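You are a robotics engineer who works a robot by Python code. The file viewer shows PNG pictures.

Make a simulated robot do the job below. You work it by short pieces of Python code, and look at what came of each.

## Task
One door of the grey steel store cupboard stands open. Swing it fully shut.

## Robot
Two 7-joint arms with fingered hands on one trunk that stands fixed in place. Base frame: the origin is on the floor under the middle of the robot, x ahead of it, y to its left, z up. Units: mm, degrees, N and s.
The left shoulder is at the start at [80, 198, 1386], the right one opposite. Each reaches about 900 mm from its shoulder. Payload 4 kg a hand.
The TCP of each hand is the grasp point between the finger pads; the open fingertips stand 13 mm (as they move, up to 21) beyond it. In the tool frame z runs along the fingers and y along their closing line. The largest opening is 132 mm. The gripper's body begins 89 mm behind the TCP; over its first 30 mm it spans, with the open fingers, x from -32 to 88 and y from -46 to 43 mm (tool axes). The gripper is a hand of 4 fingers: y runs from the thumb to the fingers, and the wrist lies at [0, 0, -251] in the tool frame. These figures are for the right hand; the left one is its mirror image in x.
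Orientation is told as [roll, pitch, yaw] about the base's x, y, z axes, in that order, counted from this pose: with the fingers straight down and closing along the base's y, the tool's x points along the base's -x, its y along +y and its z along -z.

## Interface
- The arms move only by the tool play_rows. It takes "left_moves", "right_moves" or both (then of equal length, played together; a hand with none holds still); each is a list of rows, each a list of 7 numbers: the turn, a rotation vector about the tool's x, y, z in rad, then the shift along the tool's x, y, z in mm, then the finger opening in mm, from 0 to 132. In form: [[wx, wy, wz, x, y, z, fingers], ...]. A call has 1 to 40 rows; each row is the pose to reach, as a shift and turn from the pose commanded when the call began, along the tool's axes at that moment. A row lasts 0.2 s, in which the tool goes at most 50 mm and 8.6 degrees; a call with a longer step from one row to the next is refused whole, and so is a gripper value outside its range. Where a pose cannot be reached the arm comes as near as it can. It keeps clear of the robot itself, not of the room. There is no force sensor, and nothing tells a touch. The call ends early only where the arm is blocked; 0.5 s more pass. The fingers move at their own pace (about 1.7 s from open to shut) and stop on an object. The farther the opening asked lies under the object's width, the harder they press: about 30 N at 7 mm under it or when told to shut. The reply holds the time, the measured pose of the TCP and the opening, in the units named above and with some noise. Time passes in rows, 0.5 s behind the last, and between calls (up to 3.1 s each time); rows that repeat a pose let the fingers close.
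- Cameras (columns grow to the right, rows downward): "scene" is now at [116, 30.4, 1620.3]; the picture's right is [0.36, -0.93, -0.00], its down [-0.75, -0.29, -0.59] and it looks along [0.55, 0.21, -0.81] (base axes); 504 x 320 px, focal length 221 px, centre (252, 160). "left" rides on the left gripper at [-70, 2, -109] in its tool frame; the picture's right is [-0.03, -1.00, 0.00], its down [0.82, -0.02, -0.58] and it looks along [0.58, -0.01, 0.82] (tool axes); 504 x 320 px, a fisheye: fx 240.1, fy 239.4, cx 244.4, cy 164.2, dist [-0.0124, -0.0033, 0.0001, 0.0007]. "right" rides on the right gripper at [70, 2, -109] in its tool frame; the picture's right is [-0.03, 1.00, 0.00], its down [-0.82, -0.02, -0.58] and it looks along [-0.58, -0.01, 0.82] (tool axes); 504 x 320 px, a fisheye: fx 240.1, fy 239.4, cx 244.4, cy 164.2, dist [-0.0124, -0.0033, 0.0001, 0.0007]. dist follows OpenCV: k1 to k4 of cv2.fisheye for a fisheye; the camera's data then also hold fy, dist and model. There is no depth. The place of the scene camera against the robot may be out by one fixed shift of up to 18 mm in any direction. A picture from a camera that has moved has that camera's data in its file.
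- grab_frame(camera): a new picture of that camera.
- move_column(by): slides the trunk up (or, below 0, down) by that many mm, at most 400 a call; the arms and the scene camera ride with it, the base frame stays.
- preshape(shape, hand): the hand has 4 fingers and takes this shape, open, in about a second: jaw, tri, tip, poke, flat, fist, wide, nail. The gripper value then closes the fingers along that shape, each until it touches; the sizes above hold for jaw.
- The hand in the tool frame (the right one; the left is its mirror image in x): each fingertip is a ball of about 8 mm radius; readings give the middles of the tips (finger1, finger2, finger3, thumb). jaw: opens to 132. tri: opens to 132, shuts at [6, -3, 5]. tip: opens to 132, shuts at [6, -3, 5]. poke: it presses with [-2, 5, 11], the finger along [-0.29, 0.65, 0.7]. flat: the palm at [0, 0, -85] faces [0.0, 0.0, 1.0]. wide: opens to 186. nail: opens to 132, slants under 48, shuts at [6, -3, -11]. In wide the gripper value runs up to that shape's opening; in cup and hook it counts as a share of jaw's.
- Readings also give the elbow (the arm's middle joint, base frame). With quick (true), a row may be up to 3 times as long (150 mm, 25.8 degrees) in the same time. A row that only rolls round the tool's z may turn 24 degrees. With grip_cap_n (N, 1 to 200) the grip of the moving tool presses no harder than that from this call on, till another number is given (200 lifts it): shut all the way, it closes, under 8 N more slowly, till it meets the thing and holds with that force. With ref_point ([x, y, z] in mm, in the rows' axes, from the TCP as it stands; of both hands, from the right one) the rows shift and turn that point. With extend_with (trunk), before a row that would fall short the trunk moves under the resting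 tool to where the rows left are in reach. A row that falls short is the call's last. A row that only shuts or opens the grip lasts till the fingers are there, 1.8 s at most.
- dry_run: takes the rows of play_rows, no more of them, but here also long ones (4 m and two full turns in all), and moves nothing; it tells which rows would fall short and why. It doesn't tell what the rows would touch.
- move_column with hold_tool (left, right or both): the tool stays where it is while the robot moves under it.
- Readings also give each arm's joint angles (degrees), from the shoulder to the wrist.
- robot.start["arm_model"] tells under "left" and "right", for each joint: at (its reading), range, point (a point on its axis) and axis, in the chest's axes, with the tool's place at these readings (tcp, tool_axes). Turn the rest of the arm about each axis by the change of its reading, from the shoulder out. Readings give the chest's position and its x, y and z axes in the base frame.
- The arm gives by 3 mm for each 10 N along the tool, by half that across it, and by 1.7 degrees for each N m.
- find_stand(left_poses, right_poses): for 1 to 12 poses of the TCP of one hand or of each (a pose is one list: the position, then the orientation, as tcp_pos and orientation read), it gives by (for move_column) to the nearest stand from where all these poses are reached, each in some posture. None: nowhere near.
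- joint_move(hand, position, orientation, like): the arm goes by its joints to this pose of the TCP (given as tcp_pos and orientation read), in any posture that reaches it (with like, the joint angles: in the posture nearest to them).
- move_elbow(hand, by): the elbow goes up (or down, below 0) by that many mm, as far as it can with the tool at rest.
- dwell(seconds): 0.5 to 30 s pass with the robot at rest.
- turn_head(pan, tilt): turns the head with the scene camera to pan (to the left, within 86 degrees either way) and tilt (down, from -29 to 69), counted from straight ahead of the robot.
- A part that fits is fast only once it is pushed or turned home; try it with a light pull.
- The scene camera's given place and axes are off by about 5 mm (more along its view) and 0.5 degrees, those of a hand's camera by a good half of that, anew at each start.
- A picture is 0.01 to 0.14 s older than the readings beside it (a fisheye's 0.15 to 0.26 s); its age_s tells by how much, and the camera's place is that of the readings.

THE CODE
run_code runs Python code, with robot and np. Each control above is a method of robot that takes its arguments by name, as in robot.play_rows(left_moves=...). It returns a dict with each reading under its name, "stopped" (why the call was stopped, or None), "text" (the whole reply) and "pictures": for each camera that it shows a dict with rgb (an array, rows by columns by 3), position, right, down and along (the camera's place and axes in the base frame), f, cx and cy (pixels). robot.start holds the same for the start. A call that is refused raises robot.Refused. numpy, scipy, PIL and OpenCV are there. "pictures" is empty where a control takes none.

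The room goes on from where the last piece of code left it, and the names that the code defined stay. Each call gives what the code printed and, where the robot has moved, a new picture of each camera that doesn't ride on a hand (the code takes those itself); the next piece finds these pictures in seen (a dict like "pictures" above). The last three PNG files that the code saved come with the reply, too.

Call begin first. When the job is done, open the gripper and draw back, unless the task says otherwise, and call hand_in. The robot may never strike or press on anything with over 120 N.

Request:
begin()

```text
The code runs in /workdir/runs/start0.
time_s: 0.0
left_tcp_pos: [661.9, 48.6, 1197.3]
left_orientation: [-0.1, 0.1, 0.0]
left_width: 131.8
left_shape: jaw
left_fingertips: [[-17.7, 73.6, 4.7], [17.6, 74.2, 4.5], [18.8, -74.1, 5.0], [-18.7, -73.4, 4.6]]
left_joint angles: [-14.4, 58.3, 38.4, 18.5, 114.6, 154.2, -141.0]
left_elbow: [376.9, 120.3, 1350.4]
right_tcp_pos: [544.3, -162.4, 1146.7]
right_orientation: [0.0, 0.0, 0.0]
right_width: 131.7
right_shape: jaw
right_fingertips: [[18.5, 73.3, 5.2], [-18.4, 74.4, 5.1], [-18.2, -73.8, 3.6], [18.0, -74.2, 4.7]]
right_joint angles: [-4.5, 6.1, 95.3, 16.8, 105.7, 164.0, 20.2]
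right_elbow: [252.7, -183.9, 1289.7]
trunk travel left (down, up): [-795.0, 45.0]
chest position: [5.2, -0.2, 1386.3]
chest axes: [[1.0, 0.0, -0.0033], [0.0, 1.0, 0.0004], [0.0033, -0.0004, 1.0]]
head pan, tilt: [21.0, 53.5]
at 0 s; pictures: scene
```

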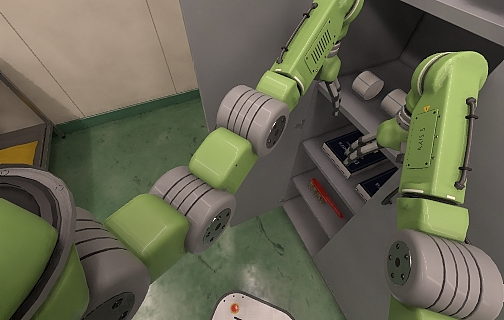

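```python
from PIL import Image
import json
print({k:v for k,v in robot.start.items() if k not in ('pictures','text')})
def save(p,name,s=2):
    im=Image.fromarray(p['rgb']); im=im.resize((im.width*s,im.height*s),Image.LANCZOS); im.save(name)
P={}
for c in ['scene','left','right']:
    r=robot.grab_frame(camera=c)
    p=r['pictures'][c]; P[c]=p
    print(c,{k:v for k,v in p.items() if k!='rgb'})
    save(p,c+'.png')
```

```text
{'stopped': None, 'time_s': 0.0, 'left_tcp_pos': [661.9, 48.6, 1197.3], 'left_orientation': [-0.1, 0.1, 0.0], 'left_width': 131.8, 'left_shape': 'jaw', 'left_fingertips': [[-17.7, 73.6, 4.7], [17.6, 74.2, 4.5], [18.8, -74.1, 5.0], [-18.7, -73.4, 4.6]], 'left_joint angles': [-14.4, 58.3, 38.4, 18.5, 114.6, 154.2, -141.0], 'left_elbow': [376.9, 120.3, 1350.4], 'right_tcp_pos': [544.3, -162.4, 1146.7], 'right_orientation': [0.0, 0.0, 0.0], 'right_width': 131.7, 'right_shape': 'jaw', 'right_fingertips': [[18.5, 73.3, 5.2], [-18.4, 74.4, 5.1], [-18.2, -73.8, 3.6], [18.0, -74.2, 4.7]], 'right_joint angles': [-4.5, 6.1, 95.3, 16.8, 105.7, 164.0, 20.2], 'right_elbow': [252.7, -183.9, 1289.7], 'trunk travel left (down, up)': [-795.0, 45.0], 'chest position': [5.2, -0.2, 1386.3], 'chest axes': [[1.0, 0.0, -0.0033], [0.0, 1.0, 0.0004], [0.0033, -0.0004, 1.0]], 'head pan, tilt': [21.0, 53.5], 'arm_model': {'left': {'at': [-14.4, 58.29, 38.45, 18.52, 114.61, 154.16, -140.97], 'range': [[-107.0, 107.0], [-66.0, 124.0], [-26.0, 95.0], [2.0, 147.0], [-164.0, 164.0], [-164.0, 164.0], [-172.0, 172.0]], 'point': [[75.0, 198.1, 100.4], [75.4, 198.1, 0.3], [214.1, 162.5, -87.5], [371.3, 122.1, -31.5], [471.7, 96.3, -22.0], [653.1, 49.6, 67.1], [653.5, 49.6, -2.9]], 'axis': [[-0.0033, 0.0004, 1.0], [-0.2488, -0.9686, -0.0005], [-0.2488, -0.9686, -0.0005], [-0.2488, -0.9686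, -0.0005], [-0.8745, 0.2248, -0.4297], [-0.6754, 0.5455, 0.4961], [-0.0055, 0.0005, 1.0]], 'slides': [False, False, False, False, False, False, False], 'tcp': [654.5, 49.5, -184.2], 'tool_axes': [[-1.0, 0.0, -0.0055], [0.0, 1.0, -0.0005], [0.0055, -0.0005, -1.0]]}, 'right': {'at': [-4.51, 6.12, 95.31, 16.81, 105.66, 164.03, 20.18], 'range': [[-107.0, 107.0], [-66.0, 124.0], [-26.0, 95.0], [2.0, 147.0], [-164.0, 164.0], [-164.0, 164.0], [-172.0, 172.0]], 'point': [[75.0, -197.0, 100.5], [75.4, -197.0, 0.5], [93.8, -195.6, -166.5], [250.5, -183.2, -97.3], [353.2, -175.1, -82.5], [535.1, -160.7, 16.3], [535.5, -160.8, -53.7]], 'axis': [[0.0033, -0.0004, -1.0], [0.0786, -0.9969, 0.0006], [0.0786, -0.9969, 0.0006], [0.0786, -0.9969, 0.0006], [0.8767, 0.0694, 0.4761], [0.8159, 0.2985, -0.4952], [0.0061, -0.0002, -1.0]], 'slides': [False, False, False, False, False, False, False], 'tcp': [536.7, -160.8, -235.1], 'tool_axes': [[-1.0, 0.0002, -0.0061], [0.0002, 1.0, -0.0002], [0.0061, -0.0002, -1.0]]}}}
scene {'position': array([ 116. ,   30.4, 1620.3]), 'right': array([ 0.3585, -0.9335, -0.0016]), 'down': array([-0.7528, -0.2881, -0.5918]), 'along': array([ 0.552 ,  0.2133, -0.8061]), 'f': 220.8, 'cx': 252.0, 'cy': 160.0, 'age_s': 0.036}
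left {'position': array([ 732.3,   52.6, 1305.1]), 'right': array([ 2.520e-02, -9.997e-01, -7.000e-04]), 'down': array([-0.8151, -0.021 ,  0.5789]), 'along': array([-0.5787, -0.014 , -0.8154]), 'f': 240.1, 'cx': 244.4, 'cy': 164.2, 'fy': 239.4, 'dist': array([-0.0124, -0.0033,  0.0001,  0.0007]), 'model': 'fisheye', 'age_s': 0.179}
right {'position': array([ 475.1, -160.2, 1254.6]), 'right': array([0.025 , 0.9997, 0.0013]), 'down': array([ 0.8154, -0.0212,  0.5784]), 'along': array([ 0.5784, -0.0134, -0.8157]), 'f': 240.1, 'cx': 244.4, 'cy': 164.2, 'fy': 239.4, 'dist': array([-0.0124, -0.0033,  0.0001,  0.0007]), 'model': 'fisheye', 'age_s': 0.229}
at 0 s; pictures: scene.png, left.png, right.png
```

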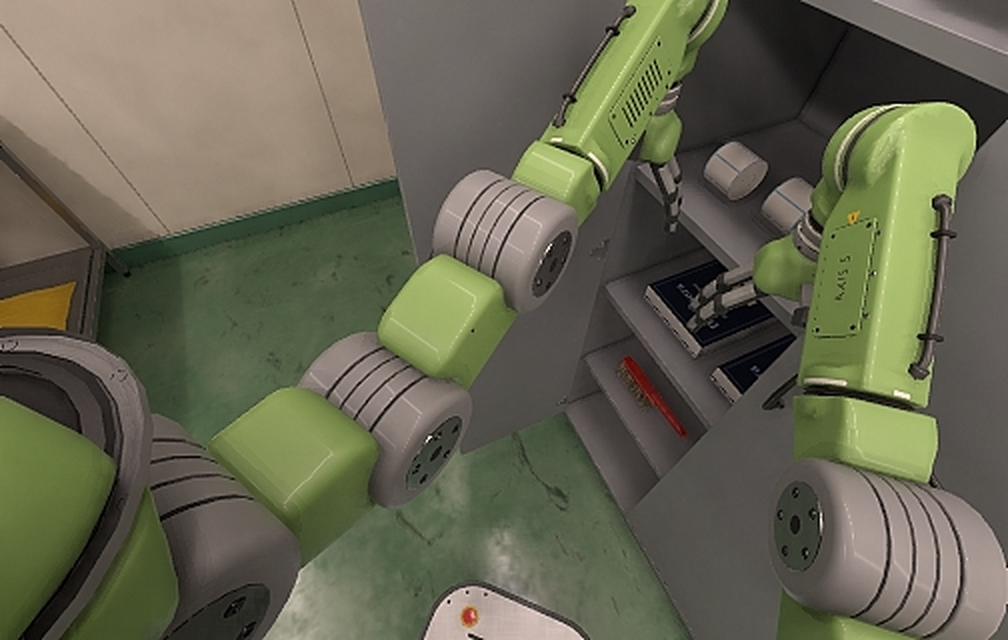

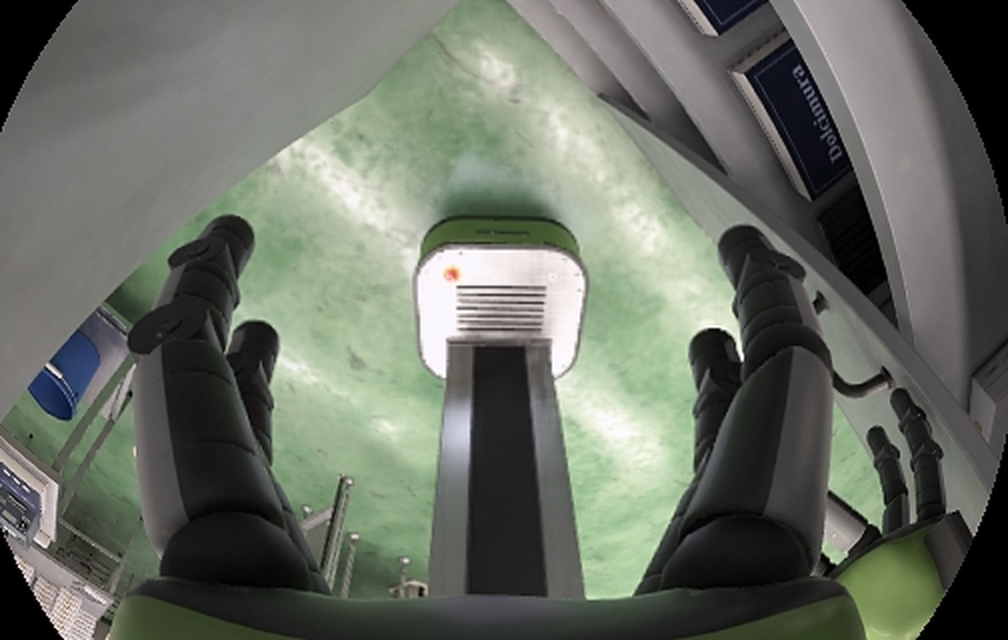

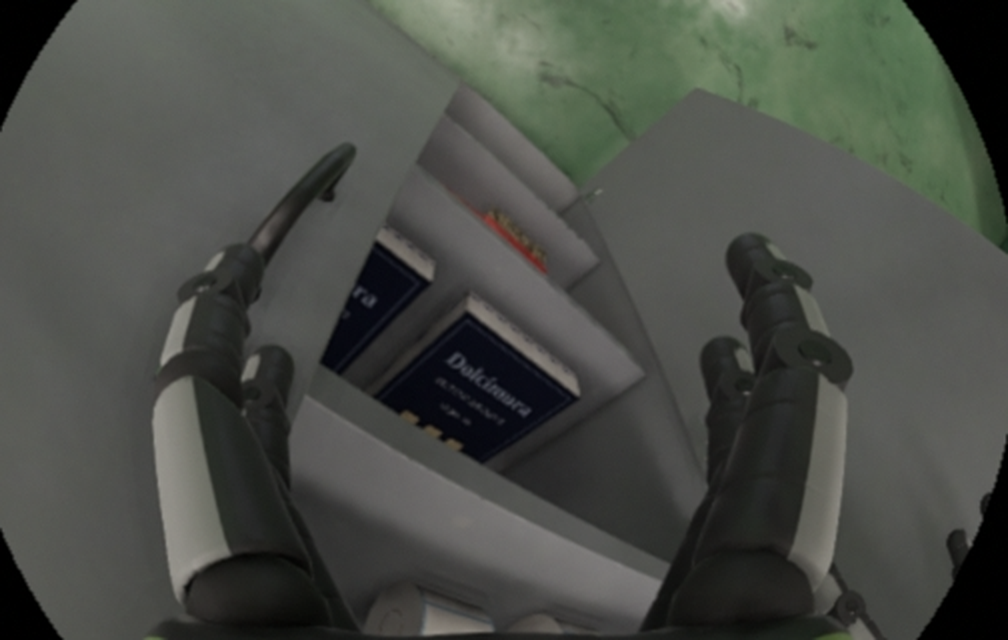

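```python
S={}
def head(pan,tilt,name):
    r=robot.turn_head(pan=pan,tilt=tilt)
    p=r['pictures'].get('scene') or robot.grab_frame(camera='scene')['pictures']['scene']
    p=robot.grab_frame(camera='scene')['pictures']['scene']
    S[name]=p; save(p,name+'.png')
    print(name,{k:v for k,v in p.items() if k!='rgb'})
    return p
head(20,10,'h1'); head(-25,40,'h2'); head(45,35,'h3')
```

```text
h1 {'position': array([ 143.1,   38.3, 1700.2]), 'right': array([ 0.341 , -0.9401, -0.0015]), 'down': array([-0.1677, -0.0593, -0.984 ]), 'along': array([ 0.925 ,  0.3358, -0.1779]), 'f': 220.8, 'cx': 252.0, 'cy': 160.0, 'age_s': 0.018}
h2 {'position': array([ 127.6,  -43.4, 1642.5]), 'right': array([-0.4215, -0.9068,  0.0011]), 'down': array([-0.5854,  0.2712, -0.764 ]), 'along': array([ 0.6925, -0.3227, -0.6452]), 'f': 220.8, 'cx': 252.0, 'cy': 160.0, 'age_s': 0.044}
h3 {'position': array([ 110.4,   74. , 1651.6]), 'right': array([ 0.7061, -0.7081, -0.0027]), 'down': array([-0.4093, -0.4051, -0.8175]), 'along': array([ 0.5778,  0.5783, -0.5759]), 'f': 220.8, 'cx': 252.0, 'cy': 160.0, 'age_s': 0.027}
at 5 s; pictures: scene, h1.png, h2.png, h3.png
```

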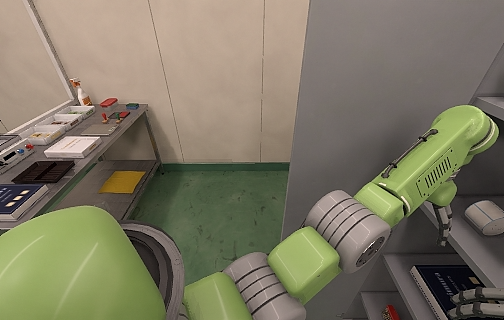

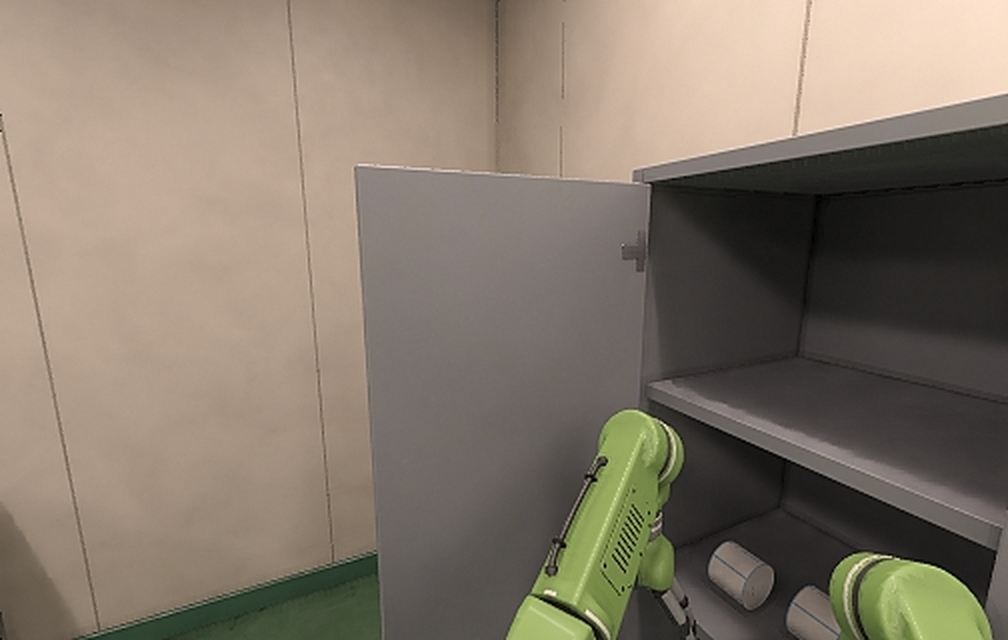

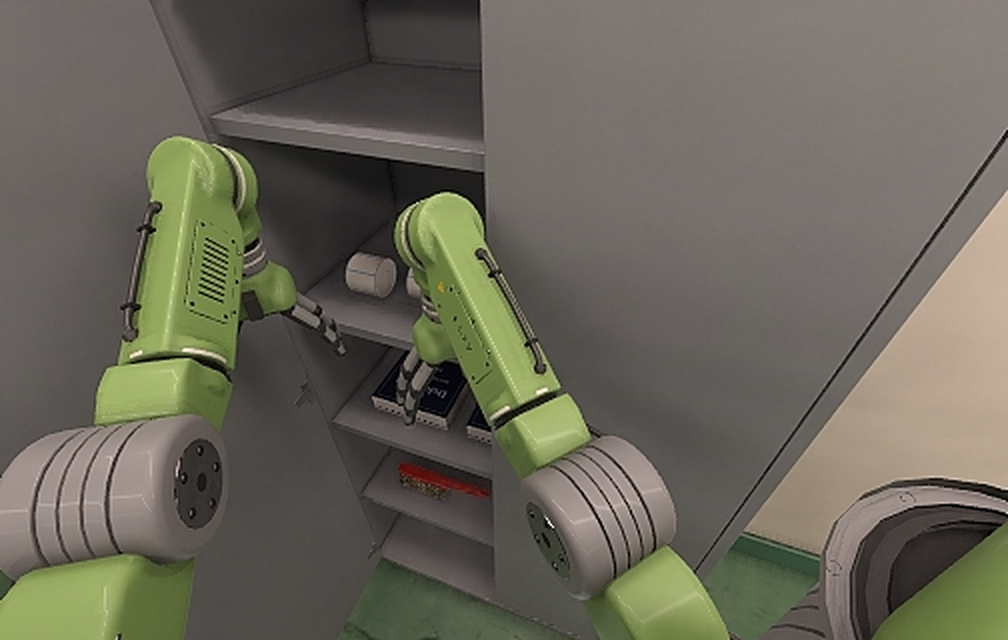

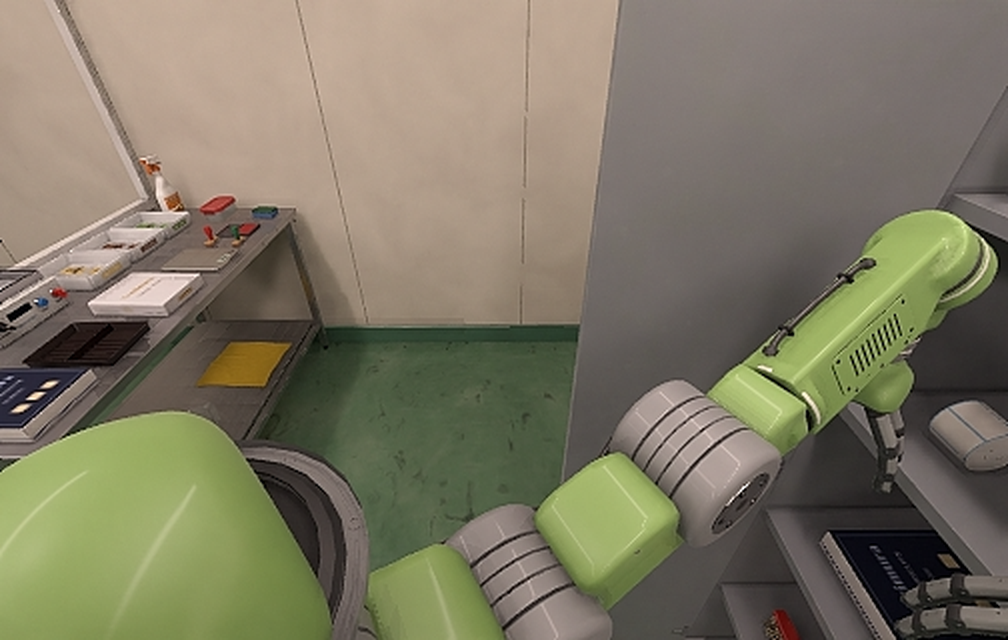

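```python
import cv2
def ray(p,u,v,s=2):
    u=(u+0.5)/s-0.5; v=(v+0.5)/s-0.5
    if p.get('model')=='fisheye':
        K=np.array([[p['f'],0,p['cx']],[0,p['fy'],p['cy']],[0,0,1]])
        x=(u-p['cx'])/p['f']; y=(v-p['cy'])/p['fy']; td=np.hypot(x,y); t=td; k=p['dist']
        for i in range(20): t=td/(1+k[0]*t**2+k[1]*t**4+k[2]*t**6+k[3]*t**8)
        d=np.sin(t)*(x*p['right']+y*p['down'])/max(td,1e-9)+np.cos(t)*p['along']
    else:
        d=p['along']+(u-p['cx'])/p['f']*p['right']+(v-p['cy'])/p['f']*p['down']
    return np.array(p['position'],float),d/np.linalg.norm(d)
def atz(p,u,v,z,s=2):
    o,d=ray(p,u,v,s); return o+d*(z-o[2])/d[2]
def tri(*rs):
    A=np.zeros((3,3));b=np.zeros(3)
    for o,d in rs:
        M=np.eye(3)-np.outer(d,d);A+=M;b+=M@o
    x=np.linalg.solve(A,b)
    return x.round(1),[round(float(np.linalg.norm(np.cross(x-o,d))),1) for o,d in rs]
def proj(p,X,s=2):
    v=np.array(X,float)-p['position']; x,y,z=v@p['right'],v@p['down'],v@p['along']
    if p.get('model')=='fisheye':
        r=np.hypot(x,y); t=np.arctan2(r,z);k=p['dist']; td=t*(1+k[0]*t**2+k[1]*t**4+k[2]*t**6+k[3]*t**8)
        u=p['cx']+p['f']*td*x/r; w=p['cy']+p['fy']*td*y/r
    else:
        u=p['cx']+p['f']*x/z; w=p['cy']+p['f']*y/z
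    return np.array([(u+.5)*s-.5,(w+.5)*s-.5])
print('free bottom',tri(ray(P['scene'],463,454),ray(P['right'],698,88),ray(P['left'],369,93)))
print('hinge bottom',tri(ray(P['scene'],565,410),ray(P['right'],578,190),ray(P['left'],470,0)))
print('rdoor bottom',tri(ray(P['scene'],628,517),ray(P['right'],461,84),ray(P['left'],597,96)))
for z in (0,30,60):
    print(z,atz(P['scene'],463,454,z),atz(P['scene'],565,410,z),atz(P['scene'],628,517,z),atz(P['scene'],690,640,z))
for uv in [(357,167),(650,184),(383,630),(634,170)]:
    o,d=ray(S['h1'],*uv); print(uv,np.degrees(np.arctan2(d[1],d[0])),d[2]/np.hypot(d[0],d[1]))
for uv in [(481,0),(496,600),(1008,130),(700,565)]:
    o,d=ray(S['h2'],*uv); print(uv,np.degrees(np.arctan2(d[1],d[0])),d[2]/np.hypot(d[0],d[1]))
```

```text
free bottom (array([581.2, 368. ,  53.1]), [3.8, 5.3, 8.1])
hinge bottom (array([833.4,  73.3, 145.1]), [2.8, 31.6, 30.1])
rdoor bottom (array([ 589.9, -230.3,   39.2]), [4.8, 9.1, 4.5])
0 [594.31417231 382.36324994   0.        ] [900.63363175  77.66407426   0.        ] [ 596.5161495  -236.09113173    0.        ] [ 323.22151616 -477.71702708    0.        ]
30 [585.45814246 375.84661876  30.        ] [886.1060696   76.78897568  30.        ] [ 587.61934985 -231.15702449   30.        ] [ 319.38479118 -468.3091947    30.        ]
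60 [576.60211261 369.32998758  60.        ] [871.57850745  75.9138771   60.        ] [ 578.72255019 -226.22291726   60.        ] [ 315.5480662  -458.90136231   60.        ]
(357, 167) 37.63698045318154 0.14996300962406245
(650, 184) 2.333390409325549 0.1153692566329169
(383, 630) 37.76664564464744 -0.9605338717251801
(634, 170) 4.245049719753597 0.14469558932860002
(481, 0) -22.463687928660303 -0.07359459554508105
(496, 600) -22.033994640684924 -3.1697585802232844
(1008, 130) -72.50613684106673 -0.20346585542370882
(700, 565) -72.42724864527038 -1.77334924932008
at 5 s; pictures: none, as the robot has not moved
```

```python
from scipy.spatial.transform import Rotation as Rot, Slerp
R0=np.diag([-1.,1,-1])
def Rm(o): return Rot.from_euler('xyz',o,degrees=True).as_matrix()@R0
def ori(R): return Rot.from_matrix(R@R0.T).as_euler('xyz',degrees=True)
last=dict(robot.start)
cmd={h:[np.array(last[h+'_tcp_pos'],float),Rm(last[h+'_orientation']),132.] for h in('left','right')}
def mkrows(h,wps,step=30,astep=6,grip=None):
    p0,Ra,g=cmd[h]; g=g if grip is None else grip
    rows=[];poses=[];pp,RR=p0,Ra
    for p,R in wps:
        p=np.array(p,float); rv=Rot.from_matrix(RR.T@R).as_rotvec()
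        n=max(1,int(np.ceil(max(np.linalg.norm(p-pp)/step,np.degrees(np.linalg.norm(rv))/astep))))
        for i in range(1,n+1):
            q=pp+(p-pp)*i/n; Q=RR@Rot.from_rotvec(rv*i/n).as_matrix()
            rows.append([*map(float,Rot.from_matrix(Ra.T@Q).as_rotvec()),*map(float,Ra.T@(q-p0)),float(g)]);poses.append((q,Q))
        pp,RR=p,R
    return rows,poses
def show(r,h):
    print(h,'t',r['time_s'],'stop',r['stopped'],r[h+'_tcp_pos'],r[h+'_orientation'],'w',r[h+'_width'],'J',r[h+'_joint angles'],'elb',r[h+'_elbow'],'chest',r['chest position'])
def go(h,wps,step=30,astep=6,grip=None,dry=False):
    global last
    rows,poses=mkrows(h,wps,step,astep,grip)
    if dry:
        r=robot.dry_run(**{h+'_moves':rows}); print(len(rows),r['text']); return r
    r=robot.play_rows(**{h+'_moves':rows}); last=r
    g=rows[-1][6]
    if r['stopped'] or np.linalg.norm(np.array(r[h+'_tcp_pos'])-poses[-1][0])>15:
        print(r['text']); cmd[h]=[np.array(r[h+'_tcp_pos'],float),Rm(r[h+'_orientation']),g]
    else: cmd[h]=[poses[-1][0],poses[-1][1],g]
    show(r,h); return r
AM=robot.start['arm_model']
def fk(h,J,chest=None):
    m=AM[h];R=np.eye(3);t=np.zeros(3);pts=[]
    for i in range(7):
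        a=np.array(m['axis'][i]);p=np.array(m['point'][i]);pts.append(R@p+t)
        Ri=Rot.from_rotvec(a*np.radians(J[i]-m['at'][i])).as_matrix()
        t=R@(p-Ri@p)+t;R=R@Ri
    pts.append(R@np.array(m['tcp'])+t)
    c=np.array(chest if chest is not None else last['chest position'])
    return np.array(pts)+c,R@np.array(m['tool_axes']).T
print(fk('left',last['left_joint angles']))
print('handle low',tri(ray(P['scene'],766,408),ray(P['right'],347,150)))
go('right',[([450,-150,1130],Rm([0,0,0])),([290,-200,950],Rm([0,0,0]))],dry=True)
go('left',[([550,80,1170],Rm([0,0,0])),([350,220,1000],Rm([0,0,0]))],dry=True)
```

```text
(array([[  80.2       ,  197.9       , 1486.7       ],
       [  80.6       ,  197.9       , 1386.6       ],
       [ 219.3148376 ,  162.29617583, 1298.82499482],
       [ 376.55268117,  121.88651362, 1354.71166363],
       [ 476.96227561,   96.08410518, 1364.10309915],
       [ 658.45258259,   49.36101656, 1453.00687559],
       [ 658.75767622,   49.35709458, 1383.00639772],
       [ 659.51190607,   49.24691999, 1201.7052146 ]]), array([[-1.00000653e+00,  1.00795593e-04,  4.14440598e-03],
       [ 1.01243188e-04,  9.99999966e-01, -5.56118607e-04],
       [-4.14446239e-03, -5.55697234e-04, -1.00000651e+00]]))
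handle low (array([ 535.6, -241.4,  989.6]), [1.2, 1.2])
13 right hand would fall short: row 1, 2, 3, 4, 5, 6, 7, 8, 9, 10, 11, 12, 13 (row 1: joint 3, 6 at its end (1 is at the shoulder); short by 21.0 mm and 0.0 degrees; another posture of the arm reaches the last pose; with extend_with the robot looks for a place from which the rows are in reach)
right fingertips at the last pose, as now bent (base frame): [[271.0, -125.0, 945.0], [307.0, -125.0, 946.0], [307.0, -273.0, 945.0], [271.0, -273.0, 945.0]]
14 left hand would fall short: row 5, 6, 7, 8, 9, 10, 11, 12, 13, 14 (row 5: joint 3, 6 at its end (1 is at the shoulder); short by 8.0 mm and 0.0 degrees; another posture of the arm reaches the last pose; with extend_with the robot looks for a place from which the rows are in reach)
left fingertips at the last pose, as now bent (base frame): [[367.0, 295.0, 995.0], [331.0, 295.0, 995.0], [331.0, 147.0, 995.0], [367.0, 147.0, 995.0]]
at 5 s; pictures: scene
```

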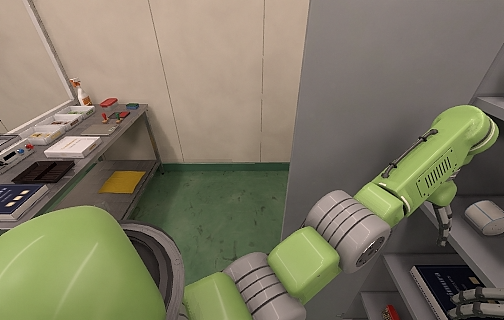

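```python
from scipy.optimize import least_squares
def ik(h,p,R,J0,w=0.05,chest=None):
    rg=np.array(AM[h]['range']);lo=rg[:,0]+1;hi=rg[:,1]-1
    J0=np.clip(np.array(J0,float),lo+1e-3,hi-1e-3)
    def f(J):
        pts,Q=fk(h,J,chest)
        return np.r_[pts[-1]-p,Rot.from_matrix(Q.T@R).as_rotvec()*300,w*(J-J0)]
    s=least_squares(f,J0,bounds=(lo,hi)); e=f(s.x)
    return s.x,np.linalg.norm(e[:6])
def sim(h,wps,J=None,every=2):
    rows,poses=mkrows(h,wps); J=last[h+'_joint angles'] if J is None else J
    for i,(p,R) in enumerate(poses):
        J,e=ik(h,p,R,J); pts,_=fk(h,J)
        if i%every==0 or i==len(poses)-1: print(i,p.round(),'err',round(e,1),J.round(),'elb',pts[3].round(),'wr',pts[5].round())
    return J
wr=[([510,-150,1080],Rm([0,-15,0])),([400,-170,930],Rm([0,-20,0])),([290,-210,780],Rm([0,-10,0]))]
sim('right',wr); go('right',wr,dry=True)
wl=[([600,70,1150],Rm([0,-15,0])),([480,170,1020],Rm([0,-30,0])),([400,330,1000],Rm([0,-40,0]))]
sim('left',wl); go('left',wl,dry=True)
```

```text
0 [ 533. -158. 1124.] err 0.0 [ -5.  -6.  92.  35. 110. 159.  26.] elb [ 233. -183. 1246.] wr [ 511. -158. 1375.]
2 [ 510. -150. 1080.] err 0.0 [ -7. -22.  81.  67. 121. 144.  40.] elb [ 178. -185. 1174.] wr [ 445. -150. 1323.]
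4 [ 479. -156. 1037.] err 0.0 [ -7. -31.  73.  81. 127. 136.  46.] elb [ 134. -191. 1143.] wr [ 407. -156. 1278.]
6 [ 447. -161.  994.] err 0.0 [ -7. -38.  65.  91. 134. 125.  52.] elb [  86. -197. 1121.] wr [ 370. -161. 1234.]
8 [ 416. -167.  951.] err 0.0 [ -7. -44.  56.  99. 141. 113.  59.] elb [  38. -202. 1109.] wr [ 333. -167. 1189.]
10 [ 384. -176.  909.] err 0.0 [ -6. -47.  50. 102. 146. 104.  63.] elb [ 1.000e+00 -2.050e+02  1.106e+03] wr [ 304. -176. 1147.]
12 [ 353. -187.  866.] err 0.0 [ -3. -49.  45. 101. 150.  98.  63.] elb [ -22. -202. 1106.] wr [ 285. -187. 1108.]
14 [ 321. -199.  823.] err 0.0 [  0. -50.  40.  99. 153.  91.  62.] elb [ -39. -196. 1107.] wr [ 265. -199. 1068.]
16 [ 290. -210.  780.] err 0.0 [  4. -50.  36.  95. 156.  86.  61.] elb [ -50. -187. 1106.] wr [ 246. -210. 1028.]
17 every row is in reach
right fingertips at the last pose, as now bent (base frame): [[272.0, -135.0, 772.0], [307.0, -135.0, 779.0], [307.0, -283.0, 779.0], [272.0, -283.0, 772.0]]
0 [ 641.   56. 1182.] err 0.0 [ -15.   41.   53.   26.  112.  155. -142.] elb [ 348.  128. 1309.] wr [ 620.   56. 1432.]
2 [ 600.   70. 1150.] err 0.0 [ -16.   14.   66.   49.  112.  152. -140.] elb [ 285.  140. 1229.] wr [ 535.   70. 1393.]
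4 [ 566.   99. 1113.] err 0.0 [ -14.   -2.   66.   67.  116.  147. -138.] elb [ 236.  159. 1177.] wr [ 483.   99. 1350.]
6 [ 531.  127. 1076.] err 0.0 [ -11.  -15.   60.   85.  123.  138. -133.] elb [ 182.  177. 1133.] wr [ 431.  127. 1306.]
8 [ 497.  156. 1039.] err 0.0 [  -8.  -25.   52.  100.  132.  125. -127.] elb [ 120.  192. 1102.] wr [ 380.  156. 1261.]
10 [ 467.  197. 1017.] err 0.0 [  -0.  -33.   46.  111.  143.  113. -127.] elb [  62.  198. 1090.] wr [ 335.  197. 1231.]
12 [ 440.  250. 1010.] err 0.0 [  14.  -38.   42.  118.  155.  105. -135.] elb [  24.  184. 1089.] wr [ 296.  250. 1216.]
14 [ 413.  303. 1003.] err 0.6 [  31.  -22.    9.  137.  163.  110. -150.] elb [  24.  163. 1059.] wr [ 258.  303. 1201.]
15 [ 400.  330. 1000.] err 13.2 [  37.  -12.   -8.  146.  163.  115. -158.] elb [  36.  163. 1052.] wr [ 248.  325. 1203.]
16 left hand would fall short: row 16 (row 16: joint 5 at its end (1 is at the shoulder); short by 24.0 mm and 1.0 degrees; another posture of the arm reaches the last pose; with extend_with the robot looks for a place from which the rows are in reach)
left fingertips at the last pose, as now bent (base frame): [[416.0, 405.0, 1008.0], [388.0, 405.0, 985.0], [388.0, 257.0, 985.0], [416.0, 257.0, 1008.0]]
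at 5 s; pictures: scene
```

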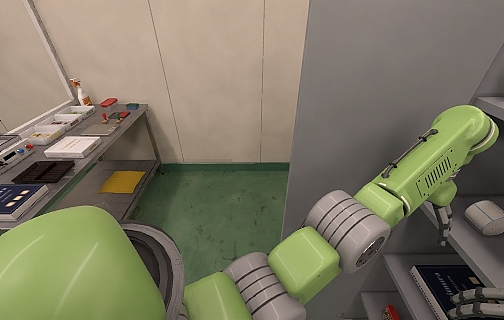

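```python
go('right',[(cmd['right'][0],cmd['right'][1])],grip=10)
wr=[([510,-140,1090],Rm([0,-15,0])),([400,-160,930],Rm([0,-20,0])),([290,-215,780],Rm([0,-10,0]))]
r=go('right',wr,dry=True)
if 'every row' in r['text']: go('right',wr)
head(0,50,'h4')
```

```text
right t 8.4 stop None [543.4, -162.4, 1146.8] [0.1, 0.1, 0.0] w 9.4 J [-4.6, 5.6, 96.0, 16.6, 105.5, 164.2, 20.1] elb [255.6, -183.0, 1287.4] chest [5.1, -0.2, 1386.3]
17 every row is in reach
right fingertips at the last pose, as now bent (base frame): [[272.0, -201.0, 771.0], [307.0, -201.0, 778.0], [307.0, -227.0, 778.0], [272.0, -227.0, 772.0]]
right t 12.4 stop None [288.4, -213.5, 780.5] [-0.1, -10.2, 0.2] w 9.4 J [5.7, -46.8, 29.8, 100.3, 155.7, 87.0, 58.6] elb [-56.3, -184.6, 1100.7] chest [2.1, -0.6, 1383.9]
h4 {'position': array([ 1.242e+02, -7.000e-01,  1.626e+03]), 'right': array([ 5.e-04, -1.e+00, -4.e-04]), 'down': array([-7.668e-01, -1.000e-04, -6.419e-01]), 'along': array([ 6.419e-01,  7.000e-04, -7.668e-01]), 'f': 220.8, 'cx': 252.0, 'cy': 160.0, 'age_s': 0.016}
at 14 s; pictures: scene, h4.png
```

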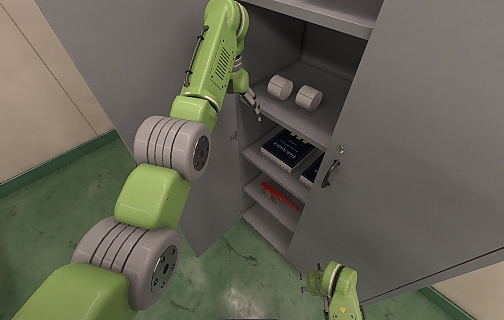

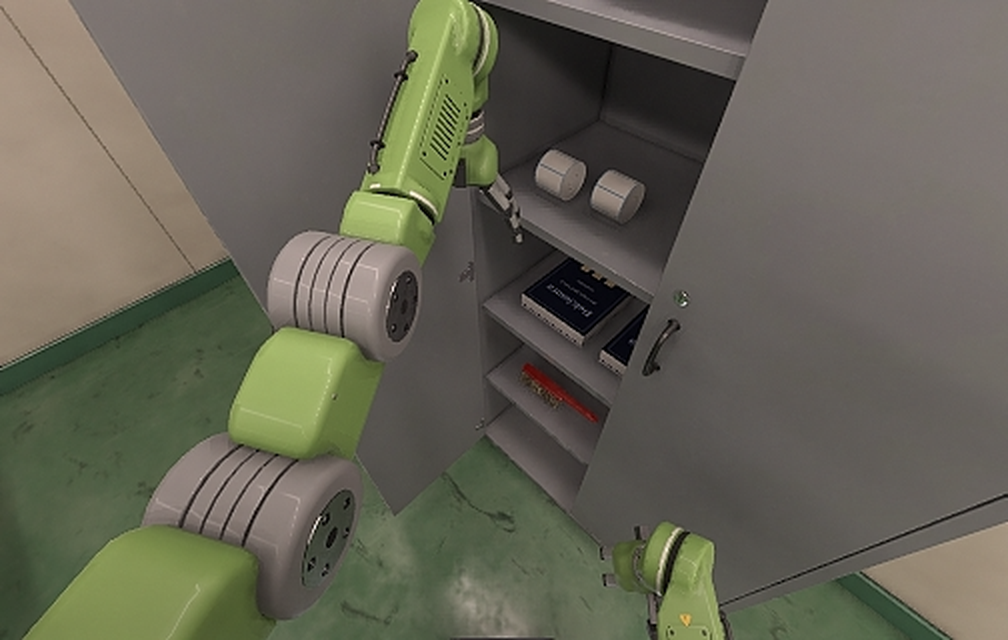

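```python
H=np.array([880.,76]);L=425
def dv(a): return np.array([np.cos(np.radians(a)),np.sin(np.radians(a))])
def hand(yaw,dip,roll=0): return Rm([0,-90+dip,yaw])@Rot.from_euler('z',roll,degrees=True).as_matrix()
def arc(phi,r,off,z): return np.r_[H+r*dv(phi)+off*dv(phi-90),z]
def segd(a,b,c,d):
    t=np.linspace(0,1,25)[:,None];A=a+(b-a)*t
    u=np.clip(((A-c)@(d-c))/((d-c)@(d-c)),0,1)[:,None]
    return np.linalg.norm(A-(c+u*(d-c)),axis=1).min()
rng=np.random.default_rng(0)
rg=np.array(AM['left']['range'])
for z,dip,roll in [(1270,0,0),(1250,20,0),(1250,-15,0),(880,30,0),(880,10,0)]:
    print('---',z,dip,roll)
    sols=[]
    for k in range(14):
        J,e=ik('left',arc(135,375,60,z),hand(-78,dip,roll),rng.uniform(rg[:,0],rg[:,1]),w=0.01)
        if e<2 and not any(np.abs(J[4:]-s[4:]).max()<45 for s in sols): sols.append(J)
    for J in sols:
        out=[];E=0
        for phi in np.linspace(135,226,14):
            yaw=np.interp(phi,[135,226],[-78,-44])
            J,e=ik('left',arc(phi,375,25,z),hand(yaw,dip,roll),J);E=max(E,e);out.append(J.round())
        print(round(E,1),out[0],out[6],out[-1])
```

```text
--- 1270 0 0
--- 1250 20 0
--- 1250 -15 0
--- 880 30 0
--- 880 10 0
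at 14 s; pictures: none, as the robot has not moved
```

```python
for y0,z,dip,roll in [(-62,1270,0,0),(-62,1250,20,0),(-65,1230,30,0),(-65,1280,15,0)]:
    print('---',y0,z,dip,roll)
    sols=[]
    for k in range(14):
        J,e=ik('left',arc(135,380,55,z),hand(y0,dip,roll),rng.uniform(rg[:,0],rg[:,1]),w=0.01)
        if e<3 and not any(np.abs(J[4:]-s[4:]).max()<45 for s in sols): sols.append(J)
    for J in sols:
        out=[];E=0
        for phi in np.linspace(135,226,14):
            yaw=np.interp(phi,[135,160,226],[y0,-65,-44])
            J,e=ik('left',arc(phi,380,25,z),hand(yaw,dip,roll),J);E=max(E,e);out.append(J.round())
        print(round(E,1),out[0],out[6],out[-1])
```

```text
--- -62 1270 0 0
0.0 [  42.   42.   21.   44.  141. -130.   64.] [  25.  -12.   41.  103.  119. -104.   75.] [-31.   1.  37.  91.  33. -47.  87.]
61.3 [  42.   54.   -7.   64. -132.  129.  155.] [  25.  -44.   94.   63. -124.  103.  171.] [-31. -23.  94.  26. -88.  15. 171.]
--- -62 1250 20 0
0.0 [  40.   39.   43.   27.  127. -138.   67.] [  23.  -24.   74.   83.  112. -122.   86.] [-31.  -1.  59.  74.  34. -75. 100.]
209.0 [  40.   66.  -24.   77. -158.  142.  149.] [  26.   39.  -25.  135. -163.  149.  171.] [-29.  31. -25.  96. -93.  20. 171.]
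--- -65 1230 30 0
0.0 [  38.   44.   40.   27.  122. -145.   70.] [  19.  -22.   77.   81.  109. -131.   93.] [-32.   6.  56.  71.  37. -89. 107.]
--- -65 1280 15 0
0.0 [  41.   45.   38.   25.  134. -141.   69.] [  24.  -21.   71.   86.  115. -119.   87.] [-31.   0.  57.  77.  34. -72.  99.]
130.0 [  41.   54.    8.   54. -153.  143.  147.] [  26.  -34.   94.   64. -143.  119.  171.] [-28.  -7.  94.   5. -94.  22. 171.]
at 14 s; pictures: none, as the robot has not moved
```

```python
go('left',[(cmd['left'][0],cmd['left'][1])],grip=4)
wl=[([600,70,1150],Rm([0,-15,0])),([490,150,1020],Rm([0,-25,-5])),([440,210,930],Rm([0,-25,0]))]
sim('left',wl)
r=go('left',wl,dry=True)
if 'every row' in r['text']: go('left',wl)
head(85,45,'h5'); head(10,40,'h6')
print(atz(S['h3'],325,345,0),atz(S['h3'],235,440,150),atz(S['h3'],575,342,0))
```

```text
left t 19.5 stop None [660.2, 49.1, 1196.8] [-0.1, 0.1, 0.0] w 2.5 J [-14.4, 58.1, 38.7, 18.4, 114.6, 154.2, -141.1] elb [375.4, 121.7, 1352.2] chest [2.2, -0.7, 1383.9]
0 [ 641.   56. 1182.] err 0.0 [ -15.   42.   52.   26.  113.  155. -142.] elb [ 347.  127. 1309.] wr [ 620.   56. 1432.]
2 [ 600.   70. 1150.] err 0.0 [ -16.   15.   65.   49.  112.  152. -140.] elb [ 285.  140. 1229.] wr [ 535.   70. 1393.]
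4 [ 569.   93. 1113.] err 0.0 [ -14.    0.   66.   64.  116.  148. -140.] elb [ 243.  157. 1183.] wr [ 492.   95. 1352.]
6 [ 537.  116. 1076.] err 0.0 [ -12.  -11.   62.   79.  122.  141. -137.] elb [ 197.  173. 1142.] wr [ 448.  121. 1311.]
8 [ 506.  139. 1039.] err 0.0 [  -9.  -21.   56.   92.  130.  131. -134.] elb [ 145.  187. 1111.] wr [ 406.  146. 1269.]
10 [478. 165. 998.] err 0.0 [  -5.  -28.   49.  101.  138.  120. -130.] elb [  96.  196. 1092.] wr [ 372.  172. 1225.]
12 [452. 195. 952.] err 0.0 [   0.  -32.   42.  105.  145.  110. -127.] elb [  55.  197. 1083.] wr [ 346.  197. 1180.]
13 [440. 210. 930.] err 0.0 [   3.  -34.   39.  106.  148.  104. -125.] elb [  37.  195. 1081.] wr [ 334.  210. 1158.]
14 every row is in reach
left fingertips at the last pose, as now bent (base frame): [[457.0, 221.0, 933.0], [425.0, 220.0, 918.0], [425.0, 202.0, 918.0], [458.0, 201.0, 932.0]]
left t 23.5 stop None [437.3, 211.6, 931.8] [0.0, -24.9, -0.3] w 2.5 J [3.2, -42.3, 51.9, 98.3, 150.7, 99.8, -124.0] elb [30.6, 197.4, 1101.5] chest [0.6, 0.6, 1384.4]
h5 {'position': array([  38.9,   96.4, 1632.6]), 'right': array([ 9.963e-01, -8.620e-02, -3.000e-04]), 'down': array([-0.0612, -0.704 , -0.7075]), 'along': array([ 0.0608,  0.7049, -0.7067]), 'f': 220.8, 'cx': 252.0, 'cy': 160.0, 'age_s': 0.028}
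h6 {'position': array([ 130.6,   17.9, 1641.3]), 'right': array([ 0.1748, -0.9846,  0.    ]), 'down': array([-0.6319, -0.1122, -0.7669]), 'along': array([ 0.7551,  0.1341, -0.6417]), 'f': 220.8, 'cx': 252.0, 'cy': 160.0, 'age_s': 0.038}
[ 824.34649241 2320.80673324    0.        ] [ 178.58555276 1774.4551434   150.        ] [1908.003327   1268.28780728    0.        ]
at 27 s; pictures: scene, h5.png, h6.png
```

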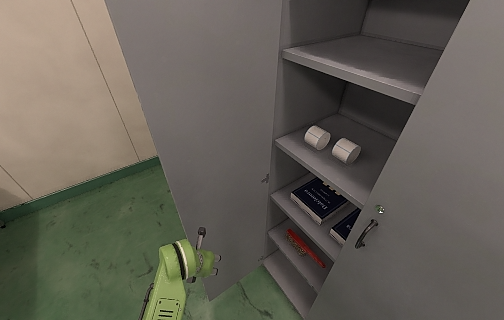

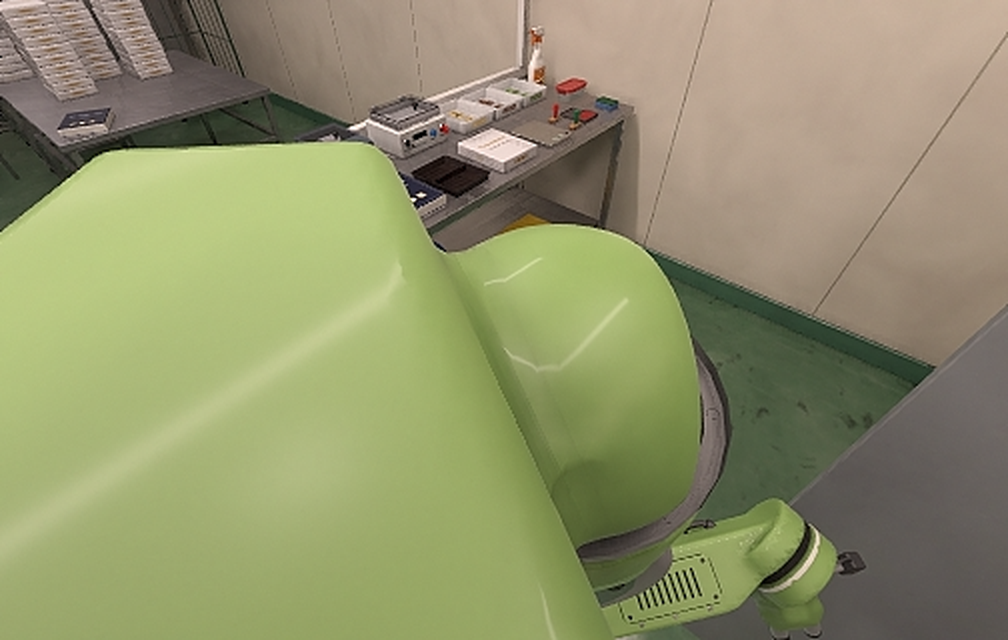

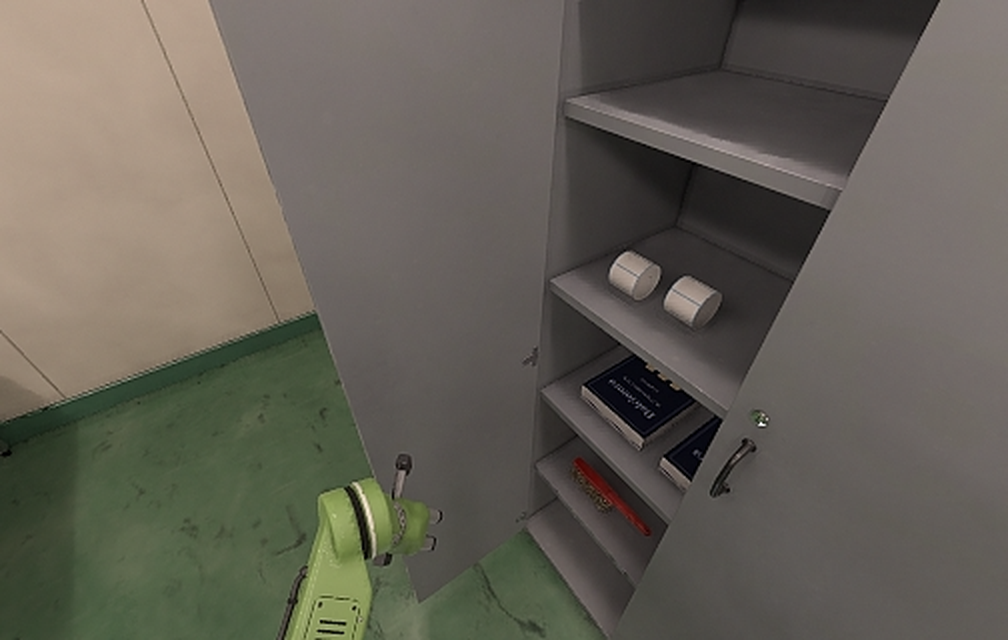

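```python
sh=np.array([76.,198])
def pol(b,r,z): return np.r_[sh+r*dv(b),z]
wl=[(pol(b,r,z),Rm([0,-25,b-3])) for b,r,z in [(20,362,930),(40,365,930),(55,400,935),(68,480,960)]]
sim('left',wl,every=3)
r=go('left',wl,dry=True)
if 'every row' in r['text']: go('left',wl)
J0=np.array(last['left_joint angles'])
for Jt in [np.array([72,0,45,70,141,-120,64.])]:
    pts,R=fk('left',Jt); print(pts.round(),ori(R))
    for t in np.linspace(0,1,9):
        pts,R=fk('left',J0+(Jt-J0)*t); print(t,pts[5].round(),pts[7].round())
```

```text
0 [434. 238. 930.] err 0.0 [   7.  -42.   51.   98.  151.   99. -123.] elb [  29.  193. 1100.] wr [ 328.  230. 1158.]
3 [416. 322. 930.] err 0.0 [  21.  -42.   52.   97.  151.   99. -125.] elb [  33.  182. 1100.] wr [ 315.  291. 1158.]
6 [380. 388. 930.] err 0.0 [  33.  -42.   52.   98.  151.   99. -125.] elb [  35.  171. 1100.] wr [ 287.  337. 1158.]
9 [343. 456. 931.] err 0.0 [  45.  -40.   52.   96.  151.  100. -125.] elb [  51.  172. 1099.] wr [ 263.  387. 1159.]
12 [305. 526. 935.] err 0.0 [  56.  -34.   52.   91.  150.  101. -125.] elb [  73.  193. 1097.] wr [ 240.  442. 1163.]
15 [276. 596. 950.] err 0.0 [  65.  -25.   53.   83.  149.  104. -127.] elb [  94.  235. 1102.] wr [ 222.  504. 1178.]
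17 [256. 643. 960.] err 0.0 [  69.  -17.   53.   76.  148.  105. -127.] elb [ 104.  270. 1108.] wr [ 211.  547. 1188.]
18 every row is in reach
left fingertips at the last pose, as now bent (base frame): [[253.0, 665.0, 964.0], [240.0, 635.0, 948.0], [258.0, 627.0, 948.0], [272.0, 657.0, 963.0]]
left t 32.9 stop None [256.3, 645.8, 960.4] [-0.1, -25.2, 64.9] w 2.5 J [69.7, -10.0, 40.9, 87.7, 144.2, 114.6, -132.1] elb [111.2, 278.8, 1074.2] chest [1.0, 2.4, 1362.1]
[[  76.  200. 1462.]
 [  76.  201. 1362.]
 [  77.  200. 1194.]
 [ 122.  338. 1101.]
 [ 154.  436. 1110.]
 [ 212.  615. 1198.]
 [ 273.  581. 1205.]
 [ 431.  495. 1225.]] [153.13336948 -83.02655985 178.21953386]
0.0 [ 206.  550. 1186.] [253. 647. 959.]
0.125 [ 207.  559. 1187.] [ 225.  744. 1018.]
0.25 [ 208.  567. 1188.] [ 221.  807. 1113.]
0.375 [ 209.  575. 1189.] [ 244.  822. 1220.]
0.5 [ 210.  584. 1191.] [ 288.  790. 1311.]
0.625 [ 211.  592. 1192.] [ 342.  719. 1364.]
0.75 [ 211.  600. 1194.] [ 393.  631. 1365.]
0.875 [ 211.  607. 1196.] [ 425.  548. 1314.]
1.0 [ 212.  615. 1198.] [ 431.  495. 1225.]
at 33 s; pictures: scene
```

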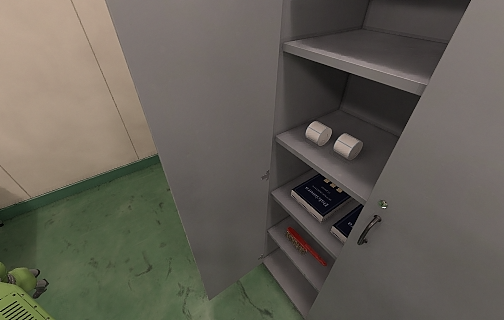

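```python
def jm(h,J):
    global last
    pts,R=fk(h,J)
    r=robot.joint_move(hand=h,position=[float(x) for x in pts[-1]],orientation=[float(x) for x in ori(R)],like=[float(x) for x in J]); last=r
    cmd[h]=[np.array(r[h+'_tcp_pos'],float),Rm(r[h+'_orientation']),cmd[h][2]]
    print('want',np.round(J),pts[-1].round()); show(r,h); return r
Jt=np.array([76,10,40,68,141,-112,64.])
for t in (0.36,0.68,1.0):
    J=J0+(Jt-J0)*t
    r=jm('left',J)
    if r['stopped'] or np.abs(np.array(r['left_joint angles'])-J).max()>30: break
head(40,35,'h7')
def hc(c,name):
    p=robot.grab_frame(camera=c)['pictures'][c]; S[name]=p; save(p,name+'.png'); return p
hc('left','l1');
```

```text
want [ 72.  -3.  41.  81. 143.  33. -62.] [ 225.  839. 1210.]
left t 35.1 stop None [223.9, 839.7, 1208.7] [-101.9, -77.4, -173.3] w 2.5 J [72.5, -1.0, 36.6, 82.9, 144.3, 33.0, -62.4] elb [117.0, 316.3, 1082.3] chest [0.7, 1.6, 1368.1]
want [ 74.   4.  40.  74. 142. -39.   1.] [ 336.  726. 1399.]
left t 37.2 stop None [336.4, 726.5, 1398.9] [-170.6, -42.8, -156.6] w 2.5 J [74.5, 5.2, 37.4, 76.8, 140.9, -39.0, 2.8] elb [123.3, 344.9, 1100.1] chest [0.7, 1.7, 1366.0]
want [  76.   10.   40.   68.  141. -112.   64.] [ 417.  559. 1285.]
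left t 39.3 stop None [416.2, 560.0, 1284.4] [172.8, -77.7, 164.7] w 2.5 J [76.4, 11.4, 36.3, 70.5, 141.7, -112.4, 64.5] elb [124.8, 371.7, 1122.3] chest [1.4, 1.2, 1371.9]
h7 {'position': array([ 111.9,   69.9, 1637.9]), 'right': array([ 6.414e-01, -7.672e-01,  7.000e-04]), 'down': array([-0.4397, -0.3683, -0.8192]), 'along': array([ 0.6287,  0.5251, -0.5736]), 'f': 220.8, 'cx': 252.0, 'cy': 160.0, 'age_s': 0.039}
at 41 s; pictures: scene, h7.png, l1.png
```

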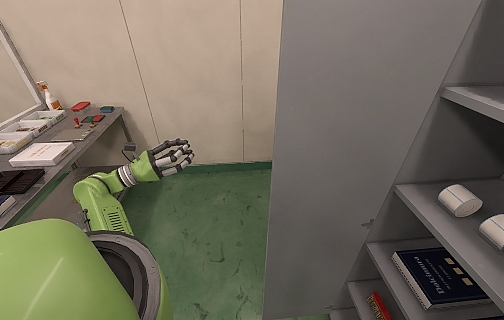

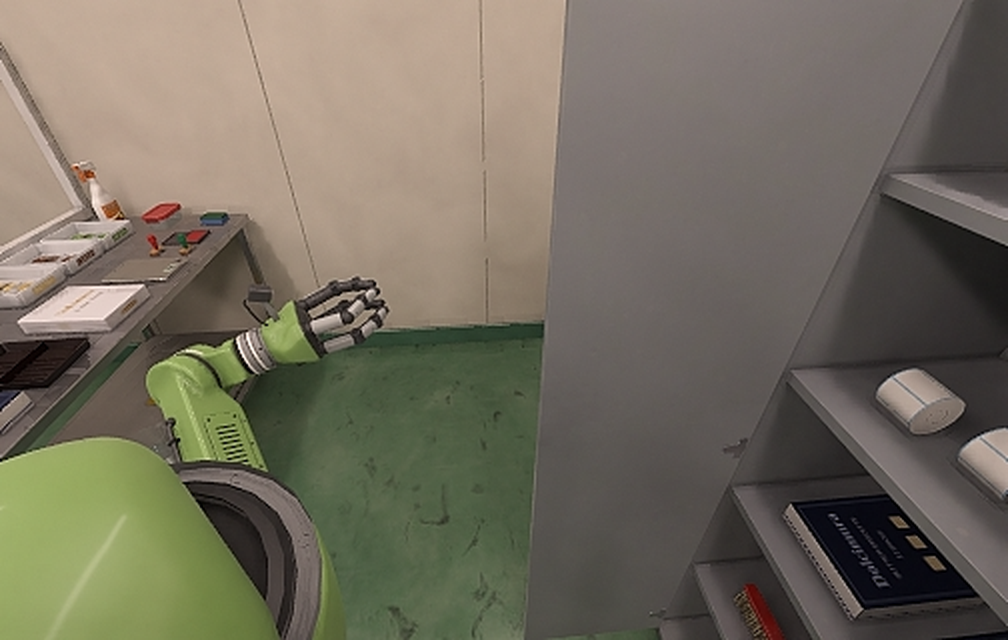

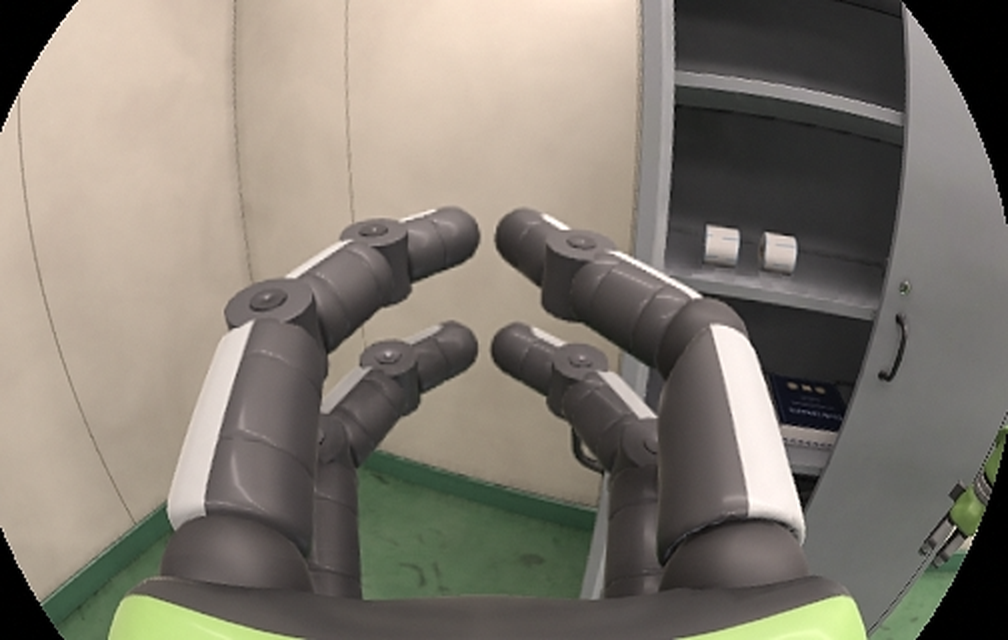

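```python
def bear(p,u,v):
    o,d=ray(p,u,v); return o[:2],np.degrees(np.arctan2(d[1],d[0]))
def X2(*bs):
    A=np.array([dv(b+90) for o,b in bs]); y=np.array([dv(b+90)@o for o,b in bs]); x=np.linalg.lstsq(A,y,rcond=None)[0]; return x.round(1),(A@x-y).round(1)
for uv in [(641,100),(661,100),(673,100),(905,100),(880,320)]: print(uv,bear(S['l1'],*uv))
print('edge',X2(bear(S['l1'],661,100),bear(S['h7'],560,100),bear(S['h1'],357,167),bear(S['h6'],280,200)))
print('r edge',X2(bear(S['l1'],905,100),bear(S['h2'],481,0),bear(S['h6'],833,205)))
print('lock',tri(ray(S['l1'],905,287),ray(S['h6'],761,419),ray(S['h4'],682,298)))
print('shelf corner',tri(ray(S['h7'],883,176),ray(S['h6'],567,101),ray(S['h2'],213,117),ray(S['h1'],651,383)))
wl=[([540,540,1290],hand(-25,10)),([630,470,1290],hand(-45,10))]
sim('left',wl,every=3)
r=go('left',wl,dry=True)
if 'every row' in r['text']: go('left',wl)
hc('left','l2'); hc('scene','h8');
```

```text
(641, 100) (array([305.7, 606.2]), np.float64(-40.13708828951706))
(661, 100) (array([305.7, 606.2]), np.float64(-42.45505107844486))
(673, 100) (array([305.7, 606.2]), np.float64(-43.846949775928465))
(905, 100) (array([305.7, 606.2]), np.float64(-71.09280894790106))
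(880, 320) (array([305.7, 606.2]), np.float64(-71.71326144954266))
edge (array([567.6, 366.9]), array([ 0.2, -2.9,  1. ,  1.9]))
r edge (array([ 594. , -234.8]), array([ 0.2,  1.3, -1.5]))
lock (array([ 553.4, -253.5, 1164.7]), [3.3, 2.5, 1.0])
shelf corner (array([ 965.2,   57. , 1442.6]), [5.4, 0.6, 2.1, 6.1])
0 [ 441.  556. 1286.] err 0.0 [  73.   14.   37.   70.  136. -112.   66.] elb [ 132.  383. 1130.] wr [ 212.  654. 1252.]
3 [ 515.  544. 1289.] err 0.0 [  65.   22.   38.   65.  122. -114.   72.] elb [ 174.  404. 1165.] wr [ 288.  648. 1313.]
6 [ 585.  505. 1290.] err 0.0 [  56.   34.   34.   54.  122. -118.   71.] elb [ 226.  417. 1203.] wr [ 382.  647. 1334.]
8 [ 630.  470. 1290.] err 0.0 [  50.   46.   26.   43.  125. -122.   66.] elb [ 266.  422. 1239.] wr [ 455.  645. 1334.]
9 every row is in reach
left fingertips at the last pose, as now bent (base frame): [[644.0, 471.0, 1307.0], [639.0, 476.0, 1271.0], [625.0, 462.0, 1271.0], [630.0, 456.0, 1306.0]]
left t 43.0 stop None [630.2, 470.2, 1288.2] [-0.6, -79.8, -44.2] w 2.5 J [50.0, 45.5, 27.5, 42.1, 125.1, -122.6, 66.5] elb [267.1, 417.9, 1238.3] chest [1.4, 2.8, 1371.3]
at 43 s; pictures: scene, l2.png, h8.png
```

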